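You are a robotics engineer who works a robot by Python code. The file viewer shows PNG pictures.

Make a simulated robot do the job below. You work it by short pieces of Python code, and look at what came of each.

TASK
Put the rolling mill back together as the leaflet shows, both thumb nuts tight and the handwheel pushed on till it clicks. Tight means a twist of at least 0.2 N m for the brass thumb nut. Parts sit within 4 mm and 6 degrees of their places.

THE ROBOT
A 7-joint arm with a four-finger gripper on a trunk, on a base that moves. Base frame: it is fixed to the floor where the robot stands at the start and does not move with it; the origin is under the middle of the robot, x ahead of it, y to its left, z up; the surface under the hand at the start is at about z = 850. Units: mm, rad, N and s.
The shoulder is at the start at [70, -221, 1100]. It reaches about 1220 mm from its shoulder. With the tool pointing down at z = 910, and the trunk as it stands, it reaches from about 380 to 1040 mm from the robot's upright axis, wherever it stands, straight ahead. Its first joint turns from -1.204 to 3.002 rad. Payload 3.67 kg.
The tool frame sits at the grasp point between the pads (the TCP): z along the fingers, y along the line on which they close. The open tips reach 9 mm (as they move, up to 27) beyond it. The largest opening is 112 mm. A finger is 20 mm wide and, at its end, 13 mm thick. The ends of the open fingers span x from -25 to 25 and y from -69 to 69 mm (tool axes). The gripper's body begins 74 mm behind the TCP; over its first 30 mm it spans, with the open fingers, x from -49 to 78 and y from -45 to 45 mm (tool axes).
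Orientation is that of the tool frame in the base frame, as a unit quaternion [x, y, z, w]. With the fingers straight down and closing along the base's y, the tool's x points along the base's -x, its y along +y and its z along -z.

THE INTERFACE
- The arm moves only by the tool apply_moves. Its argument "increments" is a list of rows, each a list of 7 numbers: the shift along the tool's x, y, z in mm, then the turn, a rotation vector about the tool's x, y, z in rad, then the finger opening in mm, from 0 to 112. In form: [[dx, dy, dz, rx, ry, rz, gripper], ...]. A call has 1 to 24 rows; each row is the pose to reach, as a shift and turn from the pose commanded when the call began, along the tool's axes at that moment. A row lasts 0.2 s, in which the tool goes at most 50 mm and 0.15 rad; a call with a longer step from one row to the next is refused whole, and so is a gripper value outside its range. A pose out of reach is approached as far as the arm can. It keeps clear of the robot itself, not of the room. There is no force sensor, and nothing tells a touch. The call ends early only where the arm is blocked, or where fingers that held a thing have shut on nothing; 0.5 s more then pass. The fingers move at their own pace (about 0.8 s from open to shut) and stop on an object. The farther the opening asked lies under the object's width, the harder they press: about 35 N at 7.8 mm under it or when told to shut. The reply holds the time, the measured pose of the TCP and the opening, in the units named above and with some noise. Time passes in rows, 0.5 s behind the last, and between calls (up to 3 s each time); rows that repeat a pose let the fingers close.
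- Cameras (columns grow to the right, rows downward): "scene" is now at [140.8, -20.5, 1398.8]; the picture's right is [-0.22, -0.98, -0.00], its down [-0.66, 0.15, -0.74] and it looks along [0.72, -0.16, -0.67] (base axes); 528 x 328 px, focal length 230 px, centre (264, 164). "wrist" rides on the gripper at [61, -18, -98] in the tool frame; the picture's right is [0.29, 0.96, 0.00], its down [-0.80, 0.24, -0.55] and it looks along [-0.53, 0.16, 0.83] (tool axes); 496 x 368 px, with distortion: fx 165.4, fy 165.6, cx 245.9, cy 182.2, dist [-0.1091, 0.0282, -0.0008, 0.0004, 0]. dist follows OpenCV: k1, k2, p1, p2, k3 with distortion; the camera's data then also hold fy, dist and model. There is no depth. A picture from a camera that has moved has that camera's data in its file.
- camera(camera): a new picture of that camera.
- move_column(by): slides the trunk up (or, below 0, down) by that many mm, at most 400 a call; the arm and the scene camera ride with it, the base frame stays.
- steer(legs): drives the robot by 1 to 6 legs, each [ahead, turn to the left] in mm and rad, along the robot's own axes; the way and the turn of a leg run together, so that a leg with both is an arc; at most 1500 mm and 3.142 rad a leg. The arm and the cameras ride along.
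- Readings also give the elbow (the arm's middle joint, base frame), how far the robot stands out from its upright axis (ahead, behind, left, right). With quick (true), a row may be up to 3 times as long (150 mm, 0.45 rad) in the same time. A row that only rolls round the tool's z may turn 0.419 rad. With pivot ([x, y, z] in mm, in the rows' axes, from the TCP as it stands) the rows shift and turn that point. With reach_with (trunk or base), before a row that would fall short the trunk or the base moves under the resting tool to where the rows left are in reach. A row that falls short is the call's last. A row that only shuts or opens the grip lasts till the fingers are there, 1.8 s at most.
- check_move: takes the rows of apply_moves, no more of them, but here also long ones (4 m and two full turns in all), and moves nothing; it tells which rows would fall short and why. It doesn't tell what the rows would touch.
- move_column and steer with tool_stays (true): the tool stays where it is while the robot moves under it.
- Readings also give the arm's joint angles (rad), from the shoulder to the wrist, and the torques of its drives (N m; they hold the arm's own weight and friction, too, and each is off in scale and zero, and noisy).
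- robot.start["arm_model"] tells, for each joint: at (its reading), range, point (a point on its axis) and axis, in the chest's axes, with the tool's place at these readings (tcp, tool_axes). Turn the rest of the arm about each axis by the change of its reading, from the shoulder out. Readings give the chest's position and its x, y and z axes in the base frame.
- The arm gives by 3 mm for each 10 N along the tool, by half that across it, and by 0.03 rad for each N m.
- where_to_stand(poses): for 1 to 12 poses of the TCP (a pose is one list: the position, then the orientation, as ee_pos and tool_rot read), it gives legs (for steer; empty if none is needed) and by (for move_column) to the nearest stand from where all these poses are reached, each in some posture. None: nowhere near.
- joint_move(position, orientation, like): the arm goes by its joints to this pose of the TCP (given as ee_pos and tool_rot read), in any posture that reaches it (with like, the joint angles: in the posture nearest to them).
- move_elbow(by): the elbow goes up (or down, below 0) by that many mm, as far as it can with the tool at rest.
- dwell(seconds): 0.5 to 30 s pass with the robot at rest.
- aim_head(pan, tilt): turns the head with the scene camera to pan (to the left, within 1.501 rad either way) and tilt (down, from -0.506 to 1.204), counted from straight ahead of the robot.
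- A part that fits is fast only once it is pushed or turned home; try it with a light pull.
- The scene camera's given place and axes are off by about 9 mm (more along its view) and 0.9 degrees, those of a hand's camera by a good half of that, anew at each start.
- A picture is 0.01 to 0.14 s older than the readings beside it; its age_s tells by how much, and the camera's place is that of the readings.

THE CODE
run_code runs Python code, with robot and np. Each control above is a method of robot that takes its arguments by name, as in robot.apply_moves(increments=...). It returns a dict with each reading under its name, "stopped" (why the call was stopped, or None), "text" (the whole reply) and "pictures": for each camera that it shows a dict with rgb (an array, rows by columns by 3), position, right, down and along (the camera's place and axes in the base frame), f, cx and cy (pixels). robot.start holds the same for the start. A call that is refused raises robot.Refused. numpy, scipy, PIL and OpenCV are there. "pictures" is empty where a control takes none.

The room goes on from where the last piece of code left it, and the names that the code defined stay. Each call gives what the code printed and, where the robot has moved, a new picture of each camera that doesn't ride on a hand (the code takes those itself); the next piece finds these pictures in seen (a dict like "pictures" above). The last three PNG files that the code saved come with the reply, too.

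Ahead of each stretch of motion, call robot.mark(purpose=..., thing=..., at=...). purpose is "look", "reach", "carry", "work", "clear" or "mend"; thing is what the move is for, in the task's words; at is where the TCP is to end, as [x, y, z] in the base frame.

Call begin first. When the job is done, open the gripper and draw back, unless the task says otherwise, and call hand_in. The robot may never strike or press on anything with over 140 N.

Request:
begin()

```text
The code runs in /workdir/runs/start0.
clock: 0.0
ee_pos: [637.1, -17.1, 1215.2]
tool_rot: [0.0, 1.0, -0.001, 0.001]
opening: 112.1
joint angles: [2.911, -0.009, 0.401, 1.773, -0.089, -1.154, 0.429]
joint torques: [33.61, 4.8, 4.37, -7.92, -0.04, 0.5, 0.37]
elbow: [223.5, -202.5, 1599.3]
trunk travel left (down, up): [-548.0, 292.0]
robot x, y, heading: [-1.8, -0.3, -0.0]
stands out: [698.0, 280.0, 300.0, 300.0]
chest position: [-0.7, -1.1, 1099.0]
chest axes: [[1.0, 0.0, -0.0001], [0.0, 1.0, 0.0002], [0.0001, -0.0002, 1.0]]
head pan, tilt: [-0.22, 0.738]
at 0 s; pictures: scene
```

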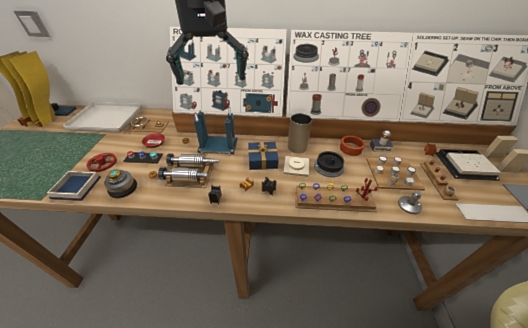

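```python
from PIL import Image
import cv2, json
print(robot.start.keys())
print(robot.start['arm_model'])
def save(p,name,s=2,crop=None):
    im=p['rgb'] if isinstance(p,dict) else p
    if crop: im=im[crop[1]:crop[3],crop[0]:crop[2]]
    Image.fromarray(im).resize((int(im.shape[1]*s),int(im.shape[0]*s)),Image.BICUBIC).save(name)
r=robot.camera(camera='scene'); s0=r['pictures']['scene']
print({k:v for k,v in s0.items() if k!='rgb'})
r=robot.camera(camera='wrist'); w0=r['pictures']['wrist']
print({k:v for k,v in w0.items() if k!='rgb'})
print({k:v for k,v in r.items() if k!='pictures'})
save(s0,'a.png',3); save(w0,'b.png',3); save(s0,'c.png',6,(70,10,310,220))
```

```text
dict_keys(['stopped', 'text', 'clock', 'ee_pos', 'tool_rot', 'opening', 'joint angles', 'joint torques', 'elbow', 'trunk travel left (down, up)', 'robot x, y, heading', 'stands out', 'chest position', 'chest axes', 'head pan, tilt', 'pictures', 'arm_model'])
{'at': [2.91069, -0.00855, 0.40055, 1.77238, -0.08954, -1.15419, 0.42883], 'range': [[-1.15192, 2.96706], [-0.40143, 2.56563], [-2.56563, 2.56563], [0.03491, 2.51327], [-2.86234, 2.86234], [-2.00713, 2.00713], [-3.00197, 3.00197]], 'point': [[69.9, -136.0, 0.1], [69.9, -221.3, 0.1], [105.5, -219.9, 152.0], [221.6, -202.5, 498.5], [364.1, -140.9, 469.7], [635.5, -16.8, 337.6], [635.6, -16.8, 282.6]], 'axis': [[0.0, -1.0, 0.0002], [0.9735, 0.0, -0.2288], [0.2288, 0.0087, 0.9734], [-0.3814, 0.9208, 0.0814], [0.8317, 0.3802, -0.4046], [0.4159, -0.9094, 0.0003], [0.0002, -0.0002, -1.0]], 'slides': [False, False, False, False, False, False, False], 'tcp': [635.6, -16.9, 116.1], 'tool_axes': [[-1.0, -0.0001, -0.0002], [-0.0001, 1.0, -0.0002], [0.0002, -0.0002, -1.0]]}
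{'position': array([ 140.8,  -20.5, 1398.8]), 'right': array([-2.178e-01, -9.760e-01, -2.000e-04]), 'down': array([-0.6571,  0.1467, -0.7394]), 'along': array([ 0.7216, -0.1609, -0.6733]), 'f': 230.0, 'cx': 264.0, 'cy': 164.0, 'age_s': 0.021}
{'position': array([ 575.1,  -35.2, 1313.4]), 'right': array([-2.859e-01,  9.583e-01, -9.000e-04]), 'down': array([0.7979, 0.2386, 0.5536]), 'along': array([ 0.5307,  0.1576, -0.8328]), 'f': 165.4, 'cx': 245.9, 'cy': 182.2, 'fy': 165.6, 'dist': array([-0.1091,  0.0282, -0.0008,  0.0004,  0.    ]), 'model': 'radial', 'age_s': 0.032}
{'stopped': None, 'text': 'taken', 'taken': ''}
at 0 s; pictures: a.png, b.png, c.png
```

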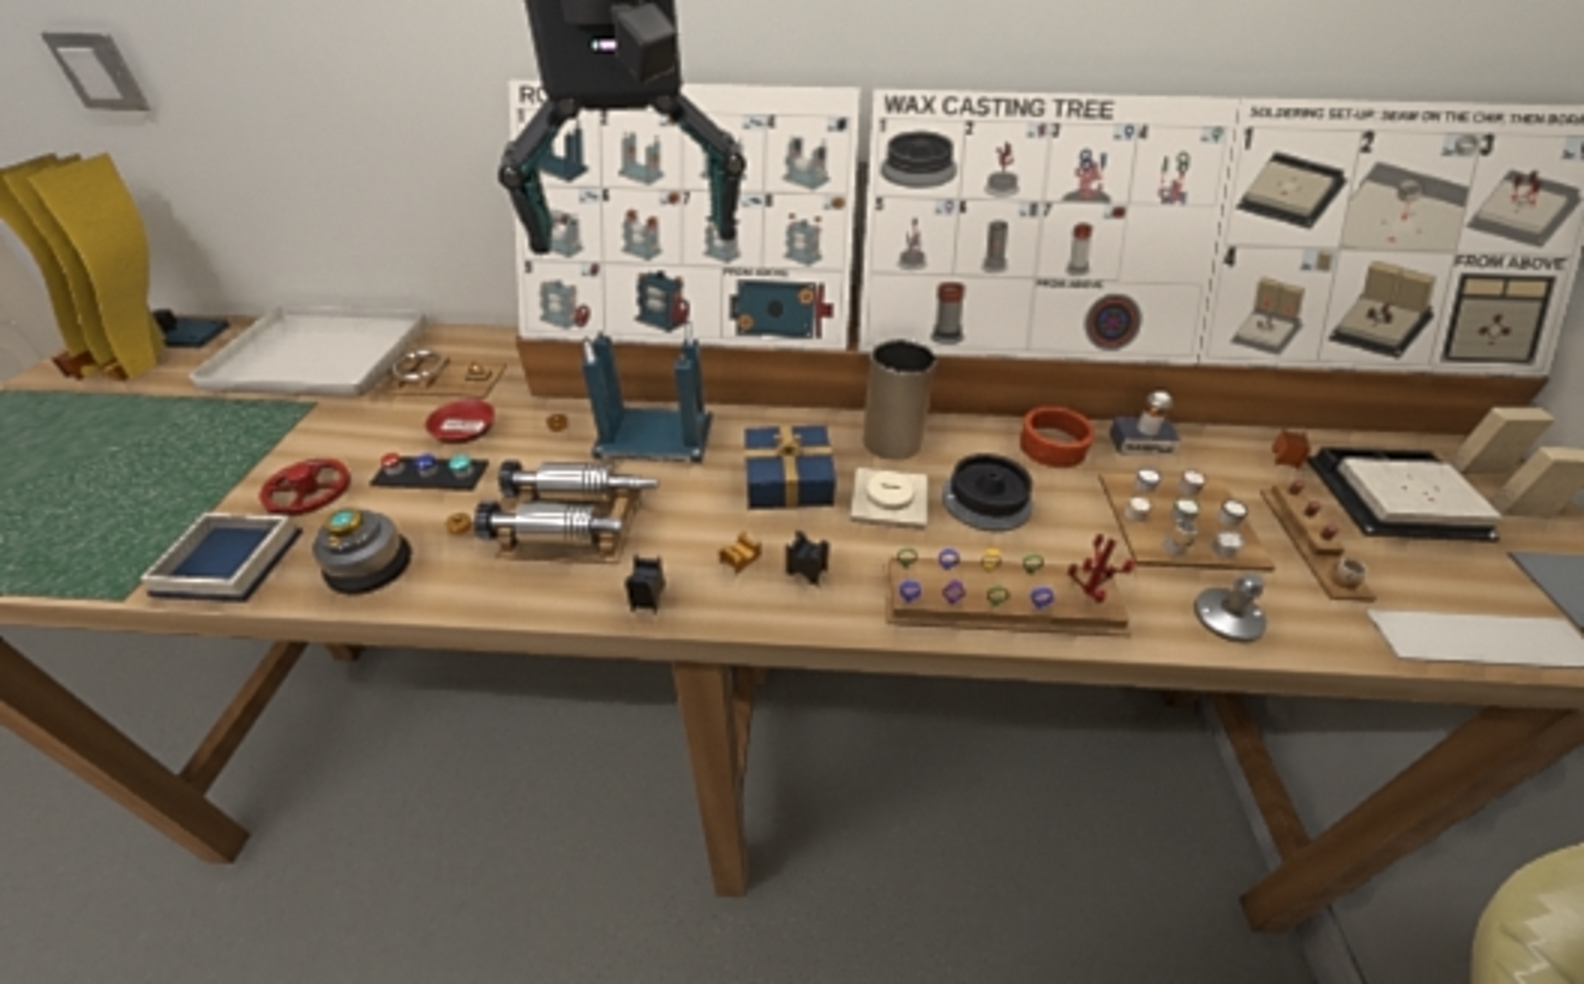

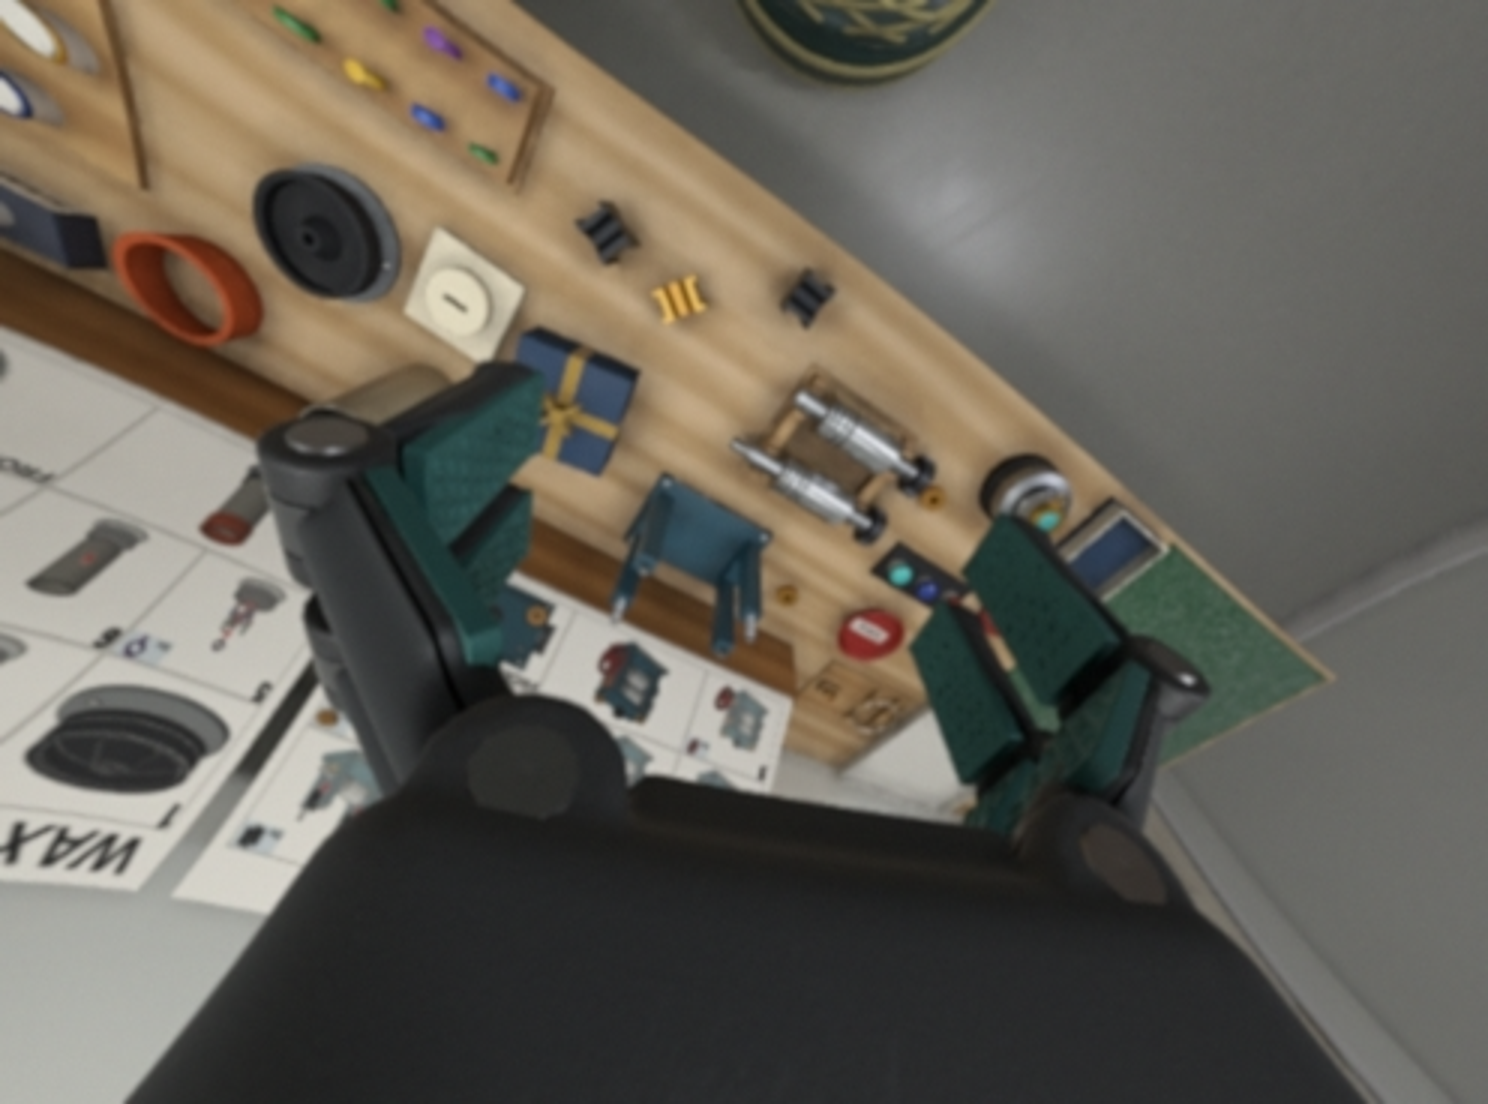

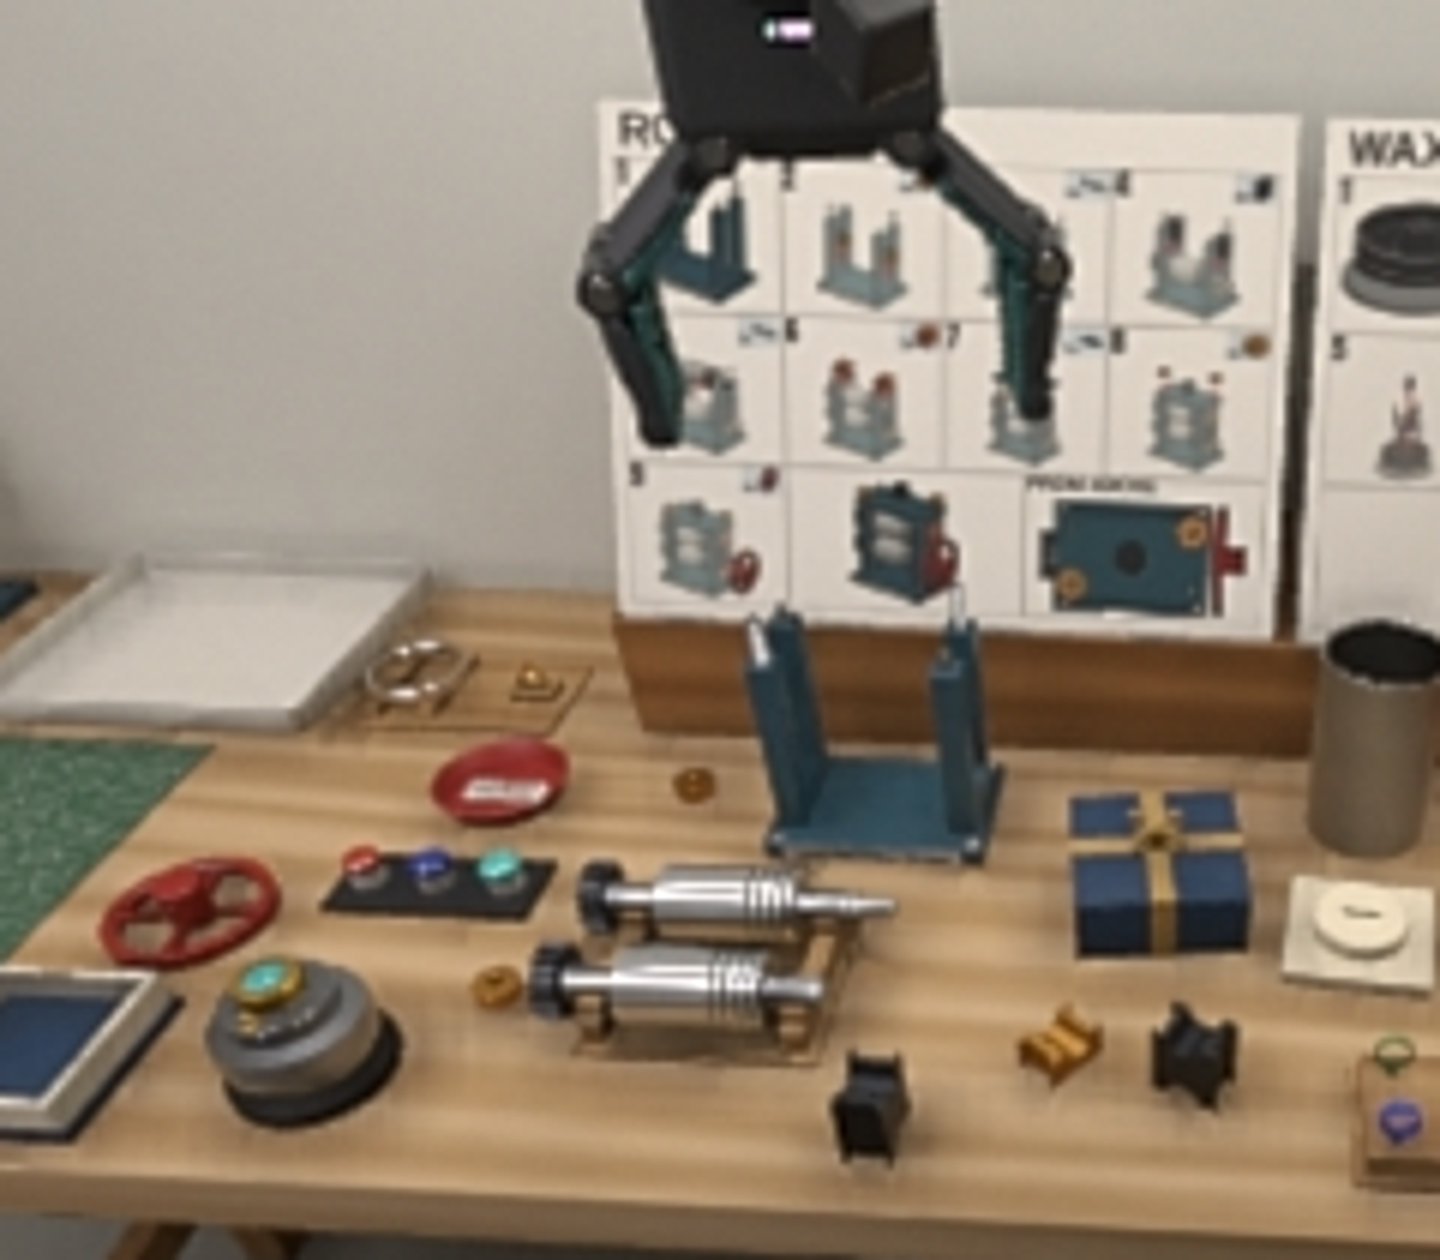

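```python
from scipy.spatial.transform import Rotation as Rot
def snap(cam,n=8):
    ps=[robot.camera(camera=cam)['pictures'][cam] for i in range(n)]
    p=dict(ps[-1]); p['f32']=np.mean([q['rgb'].astype(np.float32) for q in ps],0); p['rgb']=np.clip(p['f32']+.5,0,255).astype(np.uint8)
    for k in ['position','right','down','along']: p[k]=np.mean([q[k] for q in ps],0)
    return p
import time
t=time.time(); s0=snap('scene',12); w0=snap('wrist',12); print(time.time()-t)
def KD(p):
    K=np.array([[p['f'],0,p['cx']],[0,p.get('fy',p['f']),p['cy']],[0,0,1.]]); D=np.array(p.get('dist',np.zeros(5)),float)
    return K,D
def Rc(p):
    M=np.array([p['right'],p['down'],p['along']]).T
    u,_,v=np.linalg.svd(M); return u@v
def ray(p,uv):
    K,D=KD(p)
    n=cv2.undistortPointsIter(np.array(uv,float).reshape(-1,1,2),K,D,None,None,(3,100,1e-9)).reshape(2)
    d=Rc(p)@np.array([n[0],n[1],1]); return d/np.linalg.norm(d)
def onz(p,uv,z=850):
    d=ray(p,uv); return p['position']+d*(z-p['position'][2])/d[2]
def proj(p,P):
    K,D=KD(p); Q=(np.array(P,float).reshape(-1,3)-p['position'])@Rc(p)
    return cv2.projectPoints(Q,np.zeros(3),np.zeros(3),K,D)[0].reshape(-1,2)
def tri(obs):
    A=np.zeros((3,3));b=np.zeros(3)
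    for p,uv in obs:
        d=ray(p,uv); M=np.eye(3)-np.outer(d,d); A+=M; b+=M@p['position']
    X=np.linalg.solve(A,b)
    return X,[float(np.linalg.norm(np.cross(X-p['position'],ray(p,uv)))) for p,uv in obs]
np.set_printoptions(precision=2,suppress=True,linewidth=150)
save(s0,'a.png',10,(165,20,295,125)); save(s0,'b.png',8,(0,70,180,170)); save(s0,'c.png',7,(330,110,528,230))
```

```text
6.326795816421509
at 0 s; pictures: a.png, b.png, c.png
```

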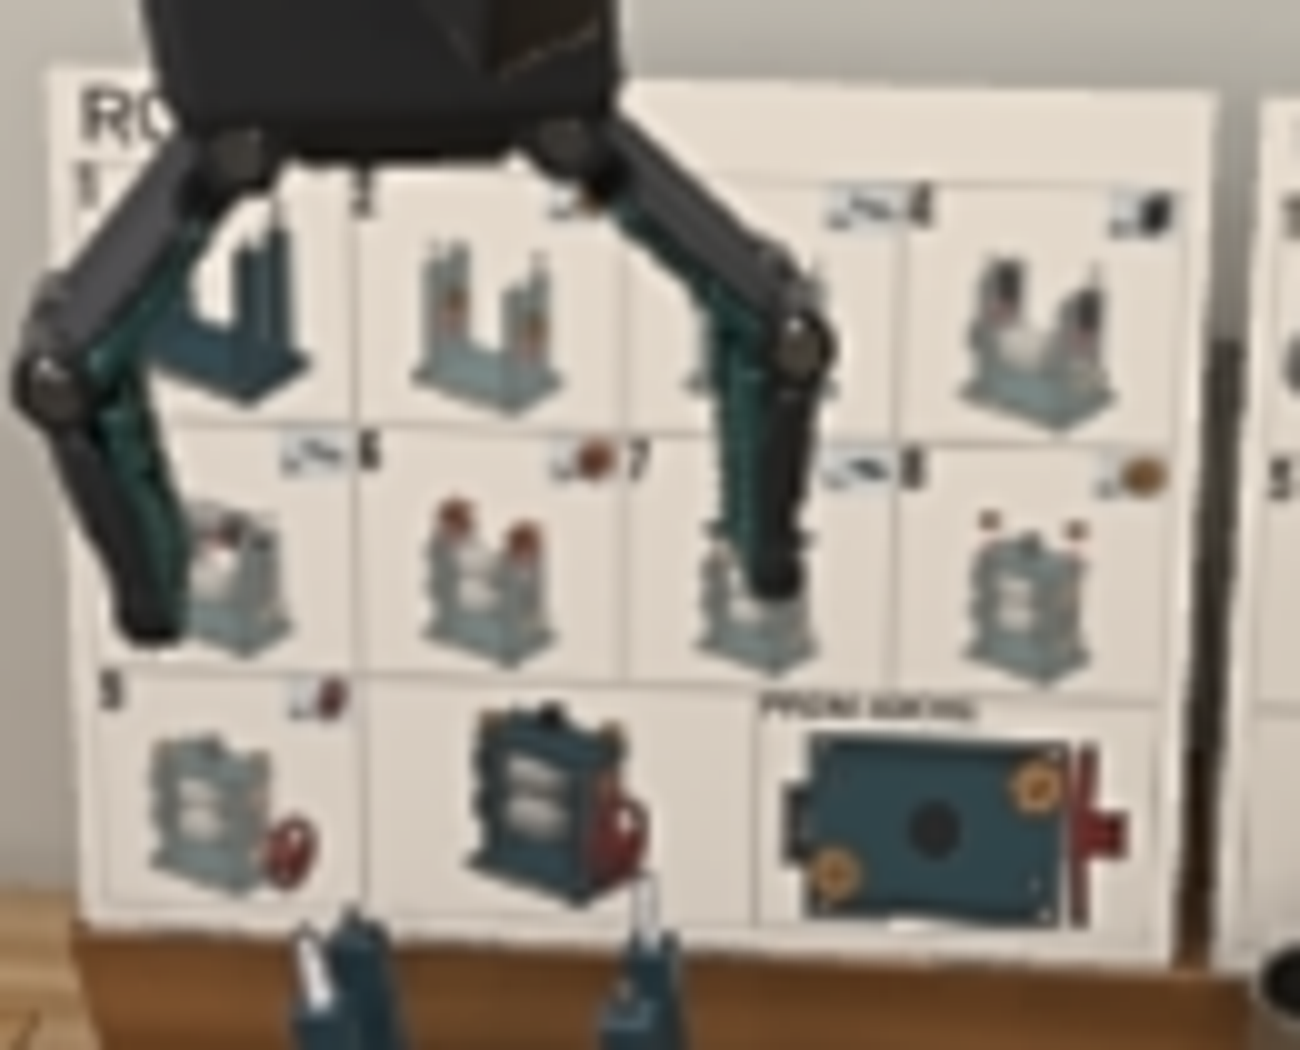

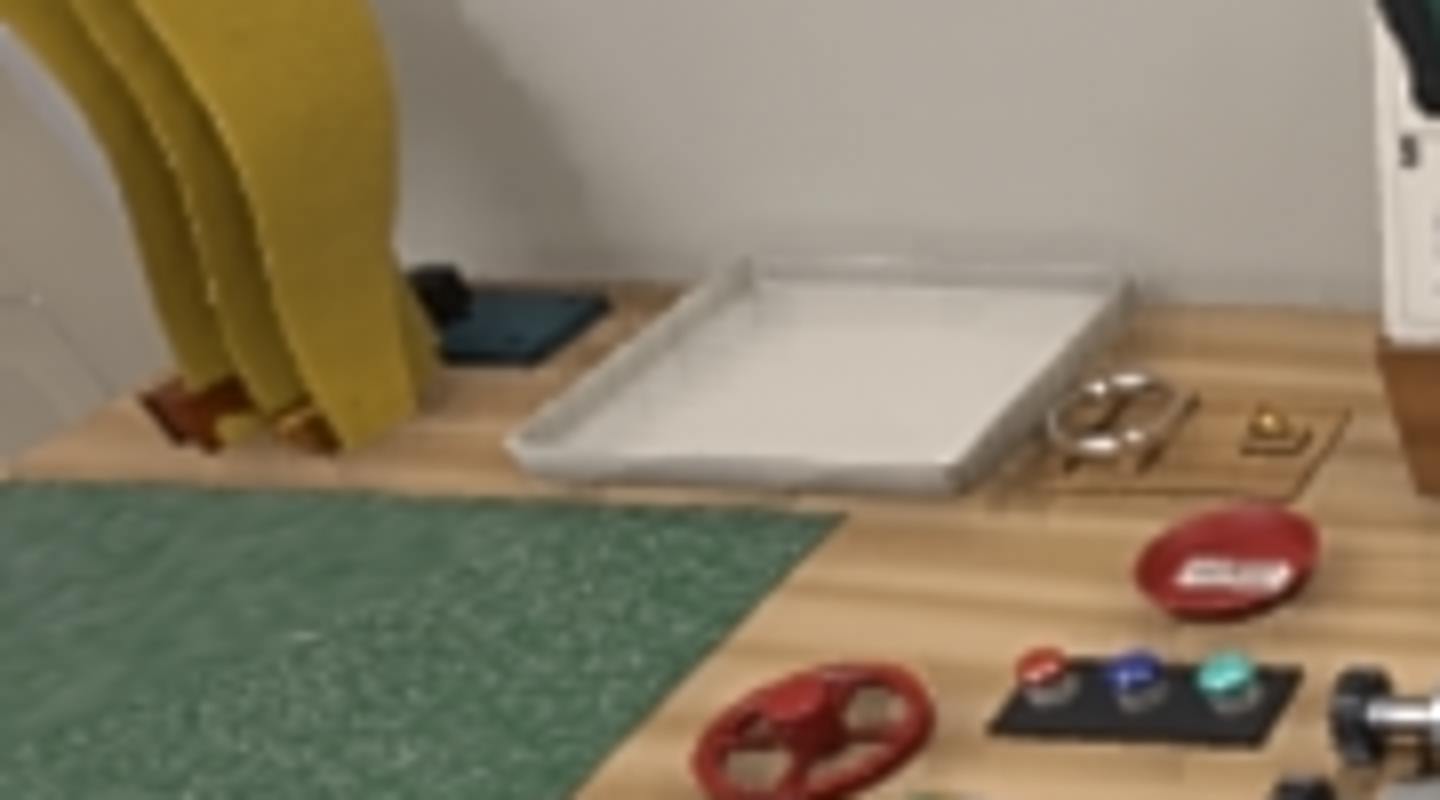

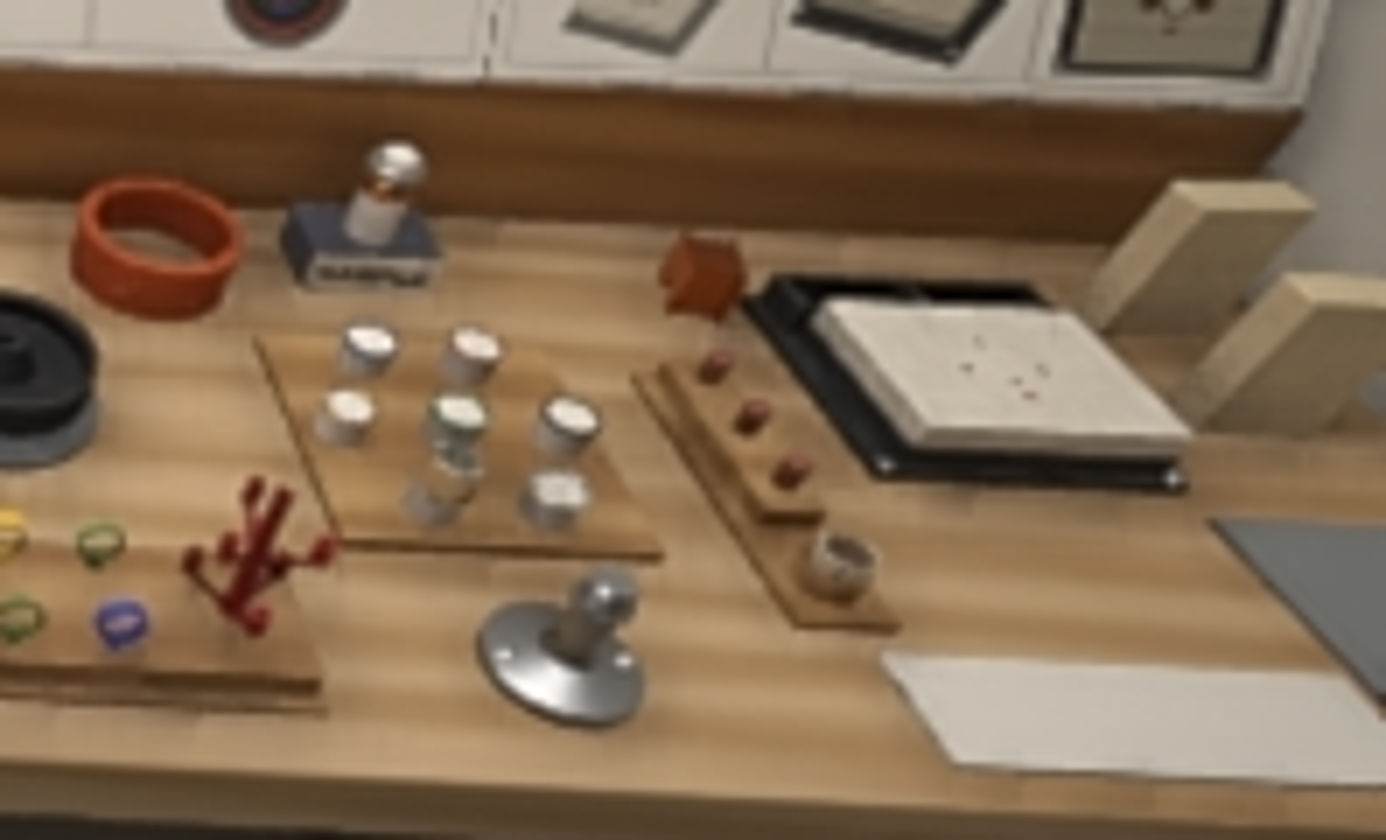

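```python
pts=dict(brass1=(246.5,184),black1=(215,198),black2=(269,189),red1=(430,152),red2=(24,124),brass2=(38,124),plate=(58,112),nut1=(185.5,141),nut2=(152.7,175),wheel=(101.5,163),frFL=(198,153),frFR=(234,154),frBR=(237,139),edge1=(0,198),edge2=(264,212),edge3=(527,226),back1=(30,104),back2=(170,109),boardL=(177,131),boardR=(490,145),rollA=(190,165),rollB=(183,180))
for k,v in pts.items(): print(k,onz(s0,v))
print(tri([(s0,(246.5,183.5)),(w0,(226.5,99.5))]))
print(tri([(s0,(185.5,140.5)),(w0,(262,198))]))
print(tri([(s0,(152.5,174.2)),(w0,(310.5,165.5))]))
robot.mark(purpose='look',thing='rolling mill parts',at=list(robot.start['ee_pos']))
r=robot.aim_head(pan=0.55,tilt=0.62); print(r['text'])
s1=snap('scene'); save(s1,'a.png',3)
```

```text
brass1 [647.56 -75.47 850.  ]
black1 [611.3   27.69 850.  ]
black2 [ 610.83 -141.5   850.  ]
red1 [ 658.41 -775.16  850.  ]
red2 [1212.29  818.02  850.  ]
brass2 [1198.91  758.13  850.  ]
plate [1296.2   717.11  850.  ]
nut1 [929.87 123.76 850.  ]
nut2 [757.   226.11 850.  ]
wheel [860.31 412.03 850.  ]
frFL [842.46  75.98 850.  ]
frFR [807.29 -54.72 850.  ]
frBR [898.53 -78.15 850.  ]
edge1 [754.18 667.64 850.  ]
edge2 [ 528.4  -106.89  850.  ]
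edge3 [ 326.6  -798.55  850.  ]
back1 [1414.53  886.59  850.  ]
back2 [1210.7   203.79  850.  ]
boardL [1010.04  160.66  850.  ]
boardR [  644.4  -1035.02   850.  ]
rollA [780.79 104.23 850.  ]
rollB [710.77 125.68 850.  ]
(array([637.83, -71.12, 862.74]), [3.4119780359545597, 3.4119780359545775])
(array([902.86, 119.06, 871.49]), [0.8551784678732416, 0.8551784678732824])
(array([742.84, 220.99, 867.09]), [1.332337166084281, 1.332337166084299])
clock: 1.5
ee_pos: [637.1, -17.1, 1215.2]
tool_rot: [0.0, 1.0, -0.001, 0.001]
opening: 112.1
joint angles: [2.911, -0.009, 0.401, 1.773, -0.089, -1.154, 0.429]
joint torques: [33.45, 5.3, 3.7, -7.09, -0.1, 0.38, 0.28]
elbow: [223.5, -202.5, 1599.3]
trunk travel left (down, up): [-548.0, 292.0]
robot x, y, heading: [-1.8, -0.3, -0.0]
stands out: [698.0, 280.0, 300.0, 300.0]
chest position: [-0.7, -1.1, 1099.0]
chest axes: [[1.0, 0.0, -0.0001], [0.0, 1.0, 0.0002], [0.0001, -0.0002, 1.0]]
head pan, tilt: [0.552, 0.618]
at 2 s; pictures: scene, a.png
```

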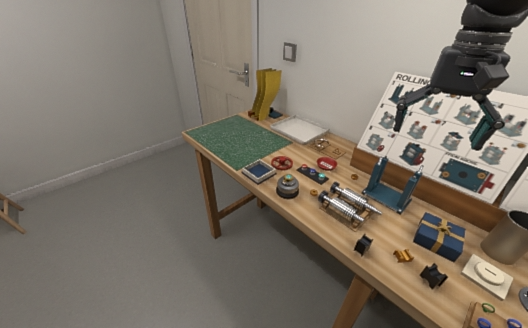

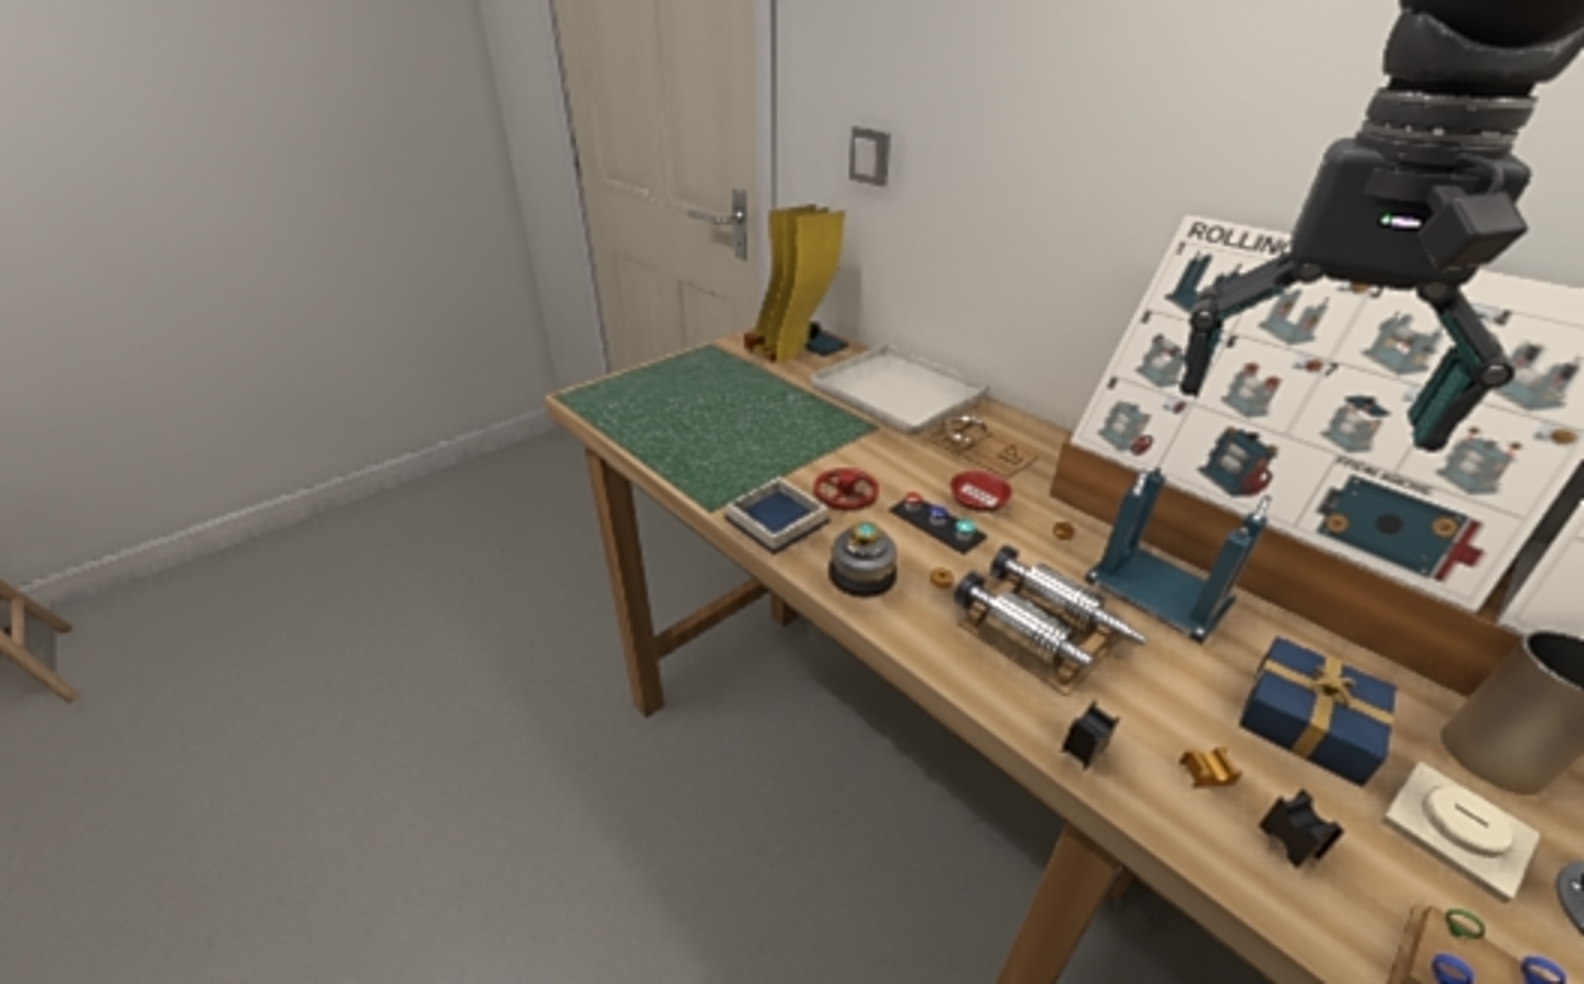

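```python
print({k:v for k,v in s1.items() if k not in('rgb','f32')})
save(s1,'a.png',8,(350,65,528,210)); save(s1,'b.png',8,(300,150,470,300)); save(w0,'c.png',9,(180,55,330,250))
```

```text
{'position': array([ 133.9,   51.2, 1410.3]), 'right': array([ 0.52, -0.85, -0.  ]), 'down': array([-0.49, -0.3 , -0.81]), 'along': array([ 0.69,  0.43, -0.58]), 'f': 230.0, 'cx': 264.0, 'cy': 164.0, 'age_s': 0.033}
at 2 s; pictures: a.png, b.png, c.png
```

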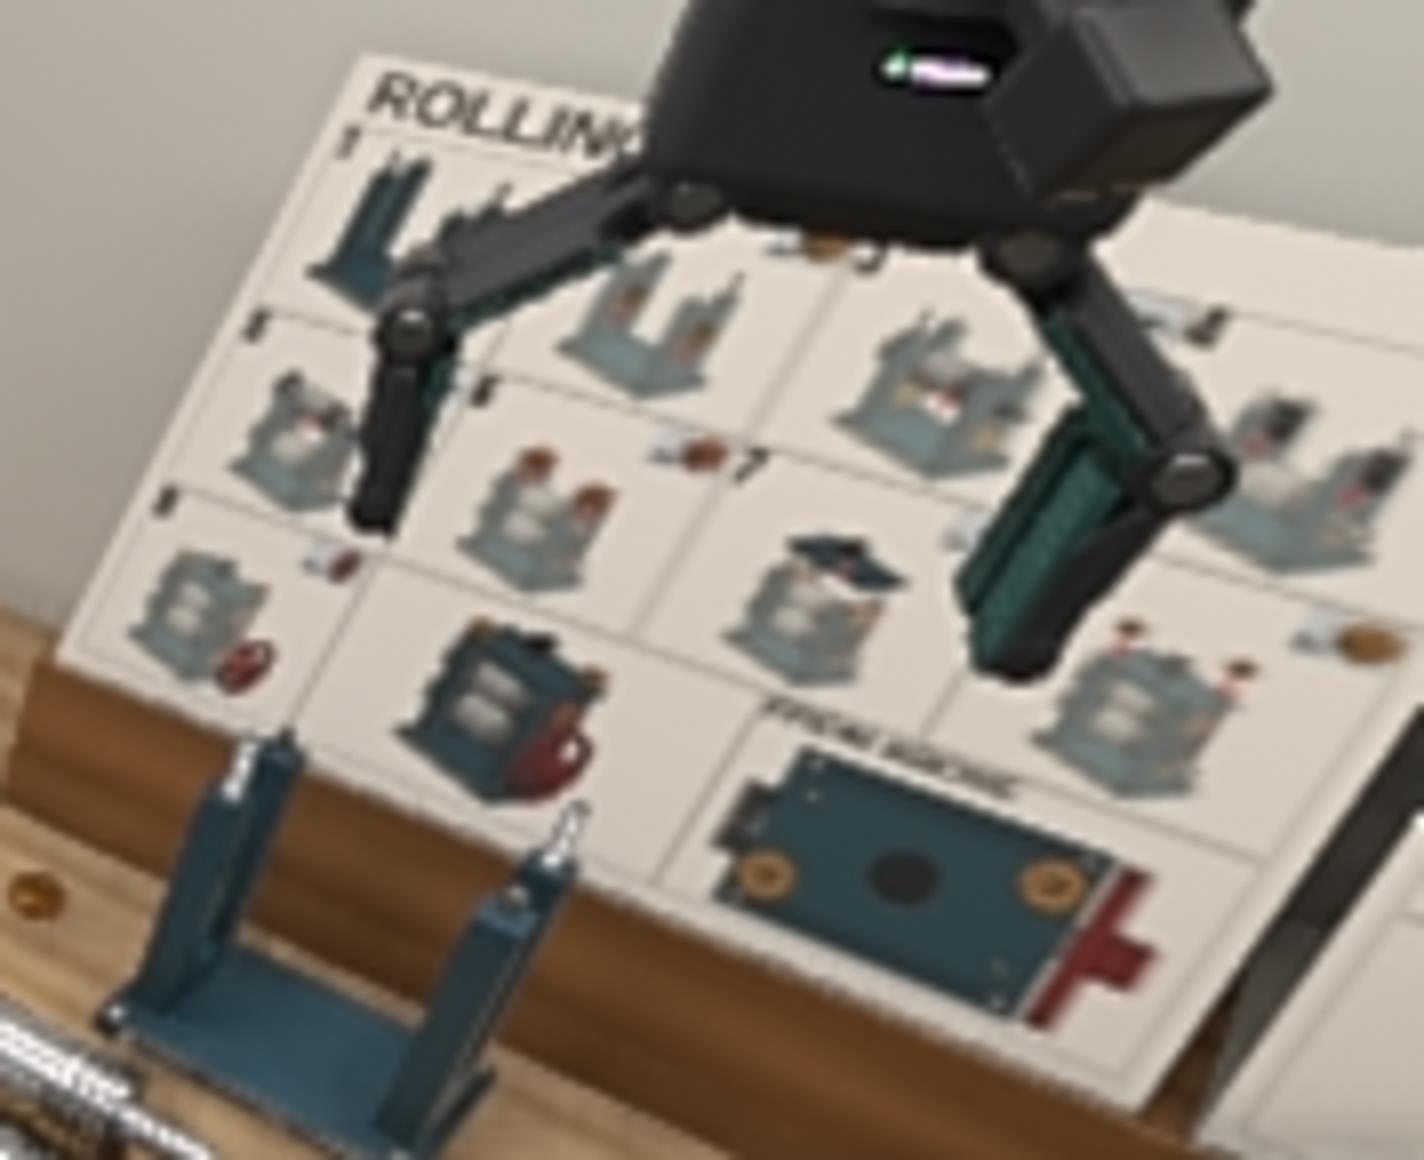

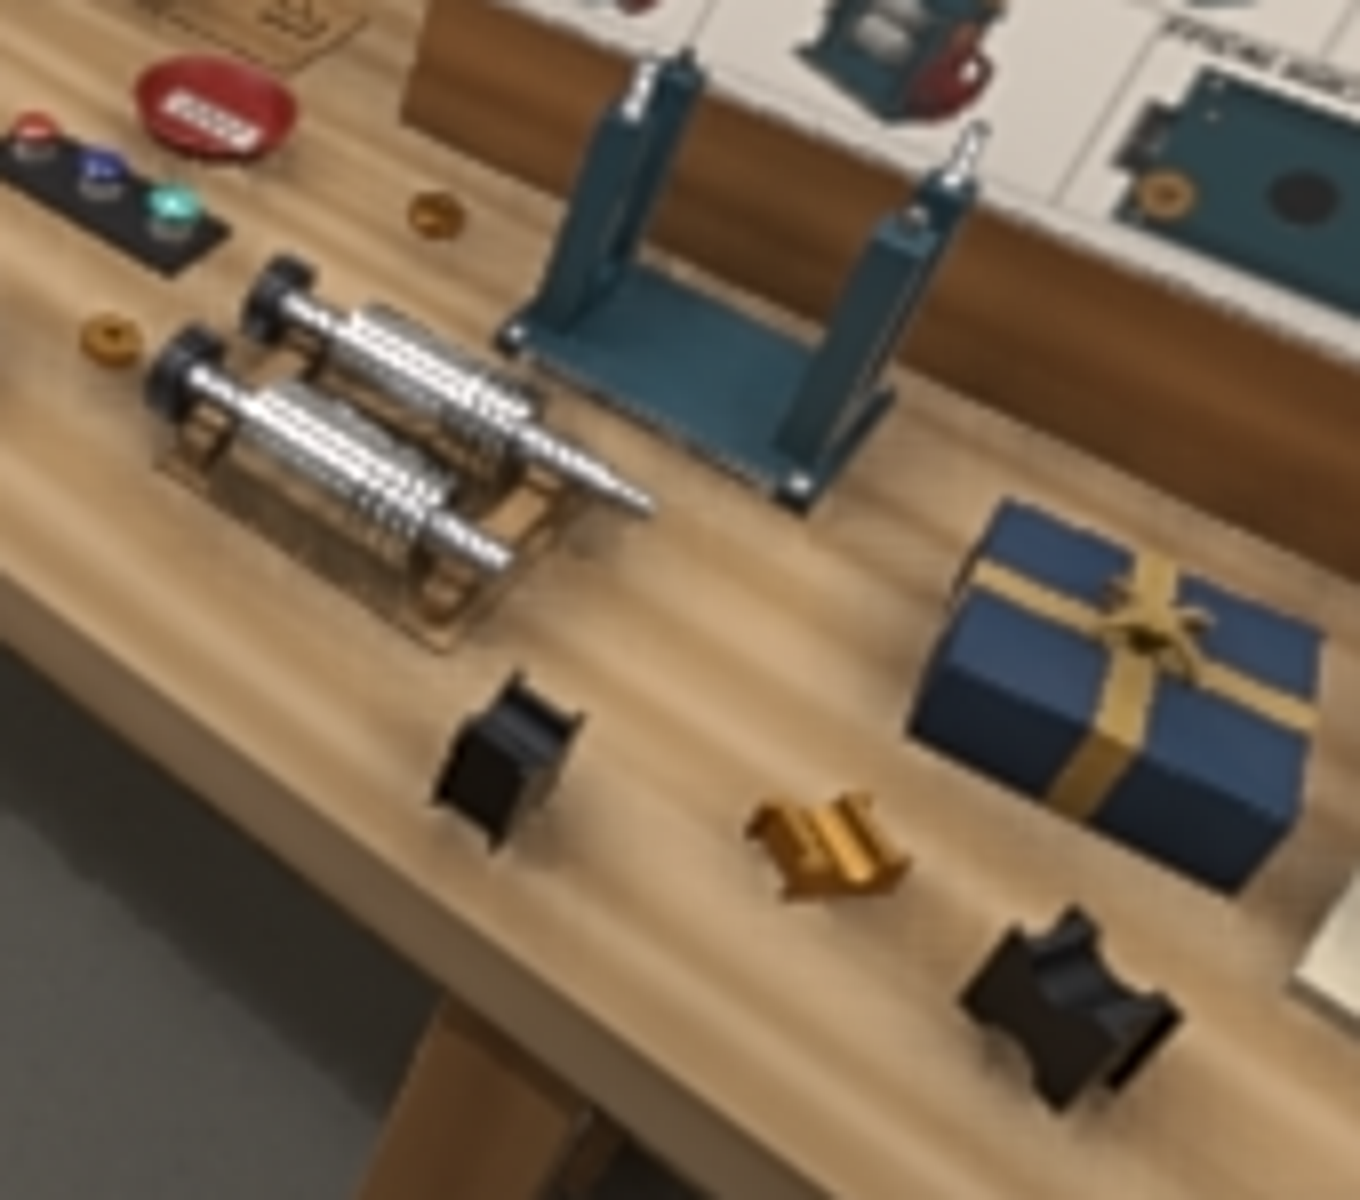

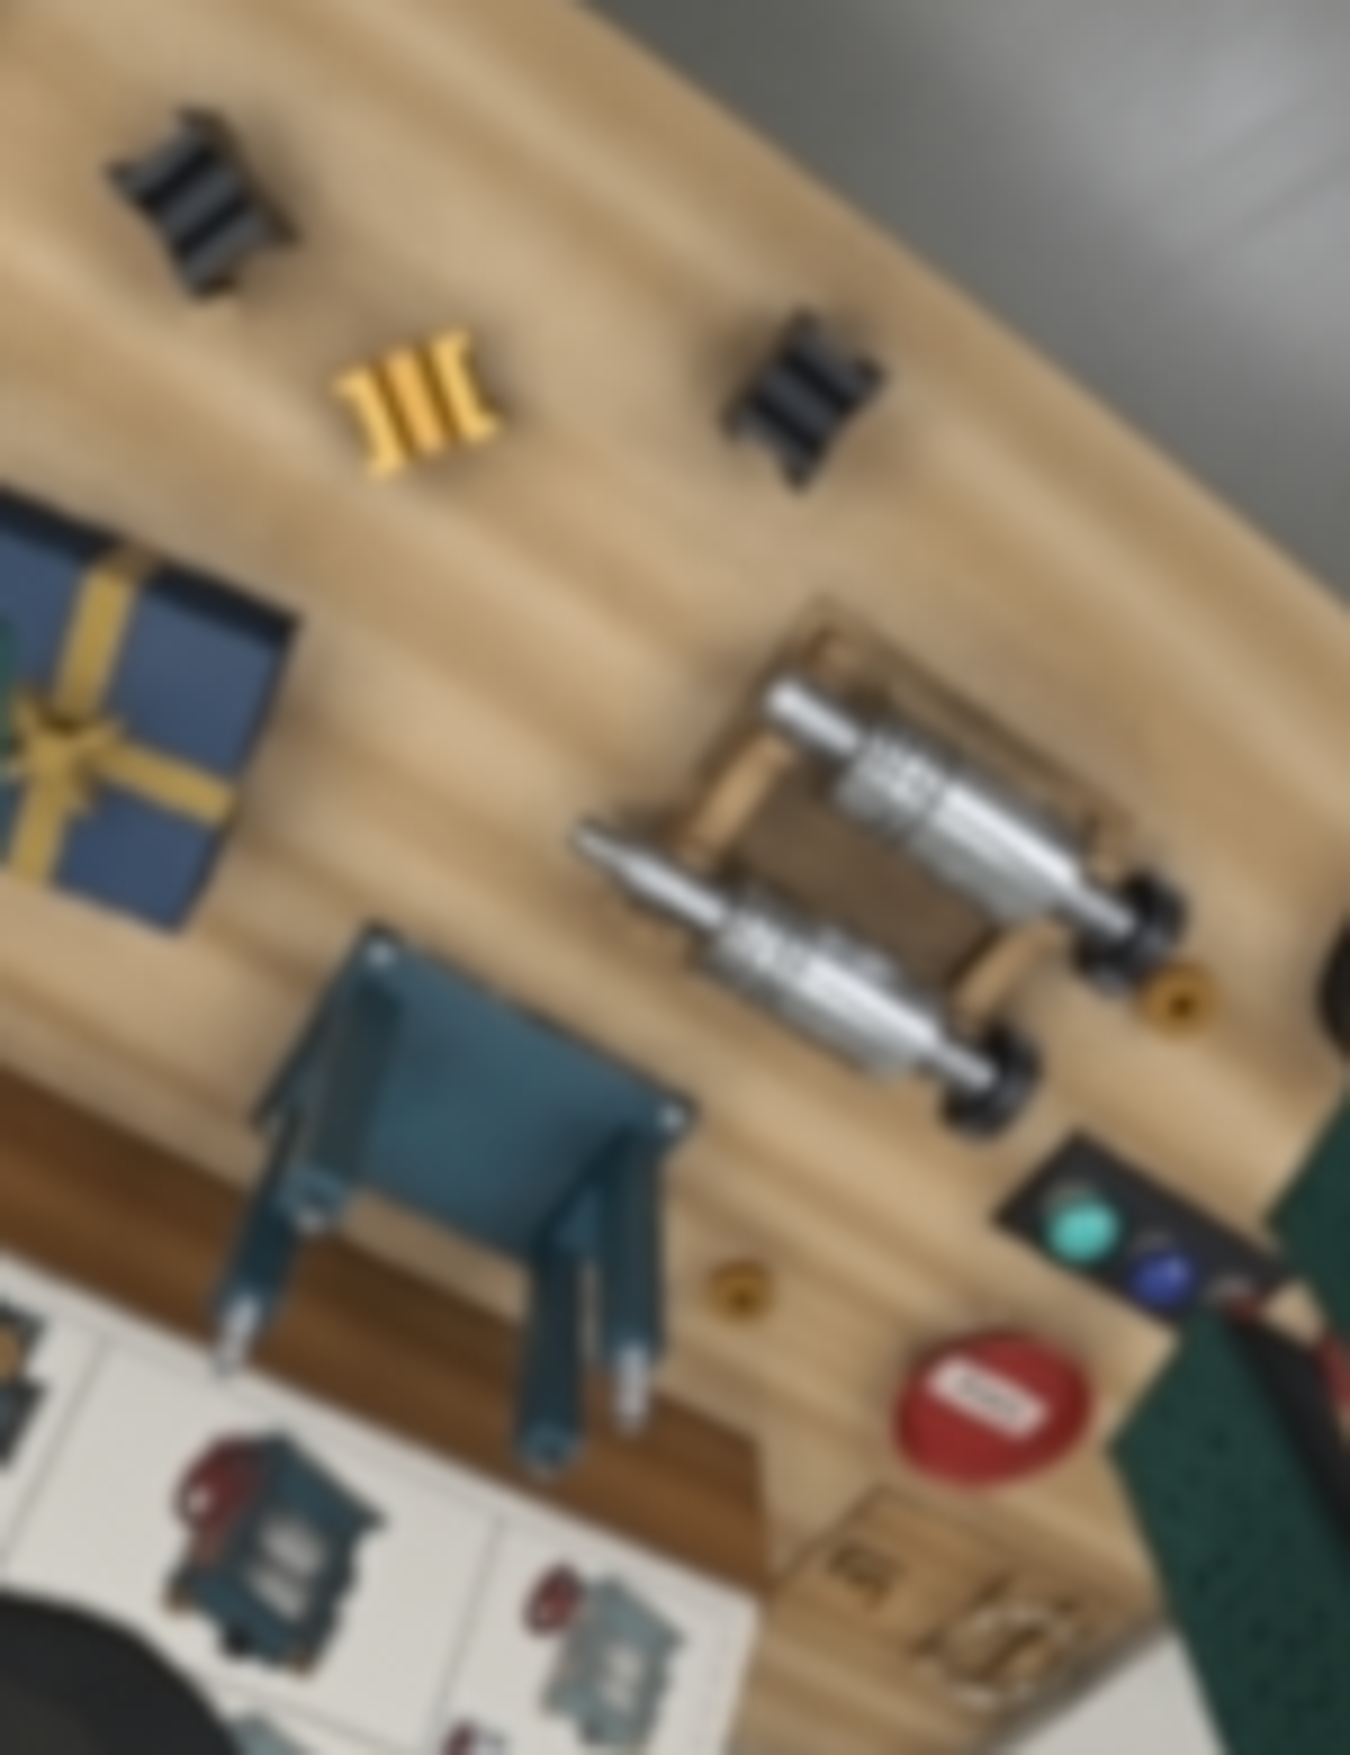

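```python
def cc(o,s): return lambda x,y:(o[0]+x/s,o[1]+y/s)
W=cc((180,55),9);S1=cc((300,150),8);S0=cc((165,20),10)
F=dict(studFL=[(w0,W(632,1425)),(s1,S1(648,58)),(s0,S0(303,928))],
studBR=[(w0,W(228,1372)),(s1,S1(980,124)),(s0,S0(645,875))],
pinBL=[(w0,W(548,1462)),(s1,S1(688,52)),(s0,S0(352,912))],
pinFR=[(w0,W(312,1220)),(s1,S1(916,216)),(s0,S0(624,990))],
boltFL=[(w0,W(670,1116)),(s1,S1(514,333))],
boltFR=[(w0,W(380,952)),(s1,S1(799,484))],
nut1=[(w0,W(742,1297)),(s1,S1(437,208))],
nut2=[(w0,W(1183,1003)),(s1,S1(112,333))],
tipA=[(w0,W(572,830)),(s1,S1(655,510))],
tipB=[(w0,W(770,692)),(s1,S1(508,565))],
gearA=[(w0,W(988,1082)),(s1,S1(280,298))],
gearB=[(w0,W(1130,930)),(s1,S1(185,372))],
brass=[(w0,W(416,403)),(s1,S1(830,835))],
bl1=[(w0,W(805,398)),(s1,S1(520,730))],
bl2=[(w0,W(200,205)),(s1,S1(1085,975))])
for k,v in F.items(): print(k,*tri(v))
save(s1,'a.png',16,(235,60,300,135))
```

```text
studFL [ 855.98   55.95 1005.57] [5.254925563313591, 6.708087284725153, 3.1528820615803412]
studBR [ 874.65  -58.97 1002.29] [6.086748949641765, 5.213680798215736, 3.0563766046794476]
pinBL [893.47  42.02 990.11] [4.160844924147086, 5.066695409269727, 2.3739627175298157]
pinFR [828.65 -45.85 984.53] [5.9544422975063815, 6.208767371653837, 3.188700199271522]
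boltFL [845.22  70.7  854.47] [4.367633123484643, 4.367633123484743]
boltFR [811.09 -46.37 854.17] [5.725009998753675, 5.7250099987537375]
nut1 [912.57 122.17 860.08] [5.069620758073872, 5.069620758073893]
nut2 [743.53 222.36 863.69] [6.032922223649593, 6.0329222236495115]
tipA [741.88   2.71 875.35] [5.272809232839359, 5.272809232839353]
tipB [682.28  45.52 877.87] [5.992537426574066, 5.992537426574015]
gearA [784.63 162.98 880.12] [5.7181239543893785, 5.718123954389374]
gearB [718.83 182.88 879.78] [6.22465134269041, 6.2246513426903896]
brass [638.77 -73.45 855.92] [4.814615496959875, 4.8146154969599175]
bl1 [603.42  26.28 884.42] [5.722618370867447, 5.722618370867508]
bl2 [ 603.89 -136.76  880.36] [5.317500673618011, 5.317500673618056]
at 2 s; pictures: a.png
```

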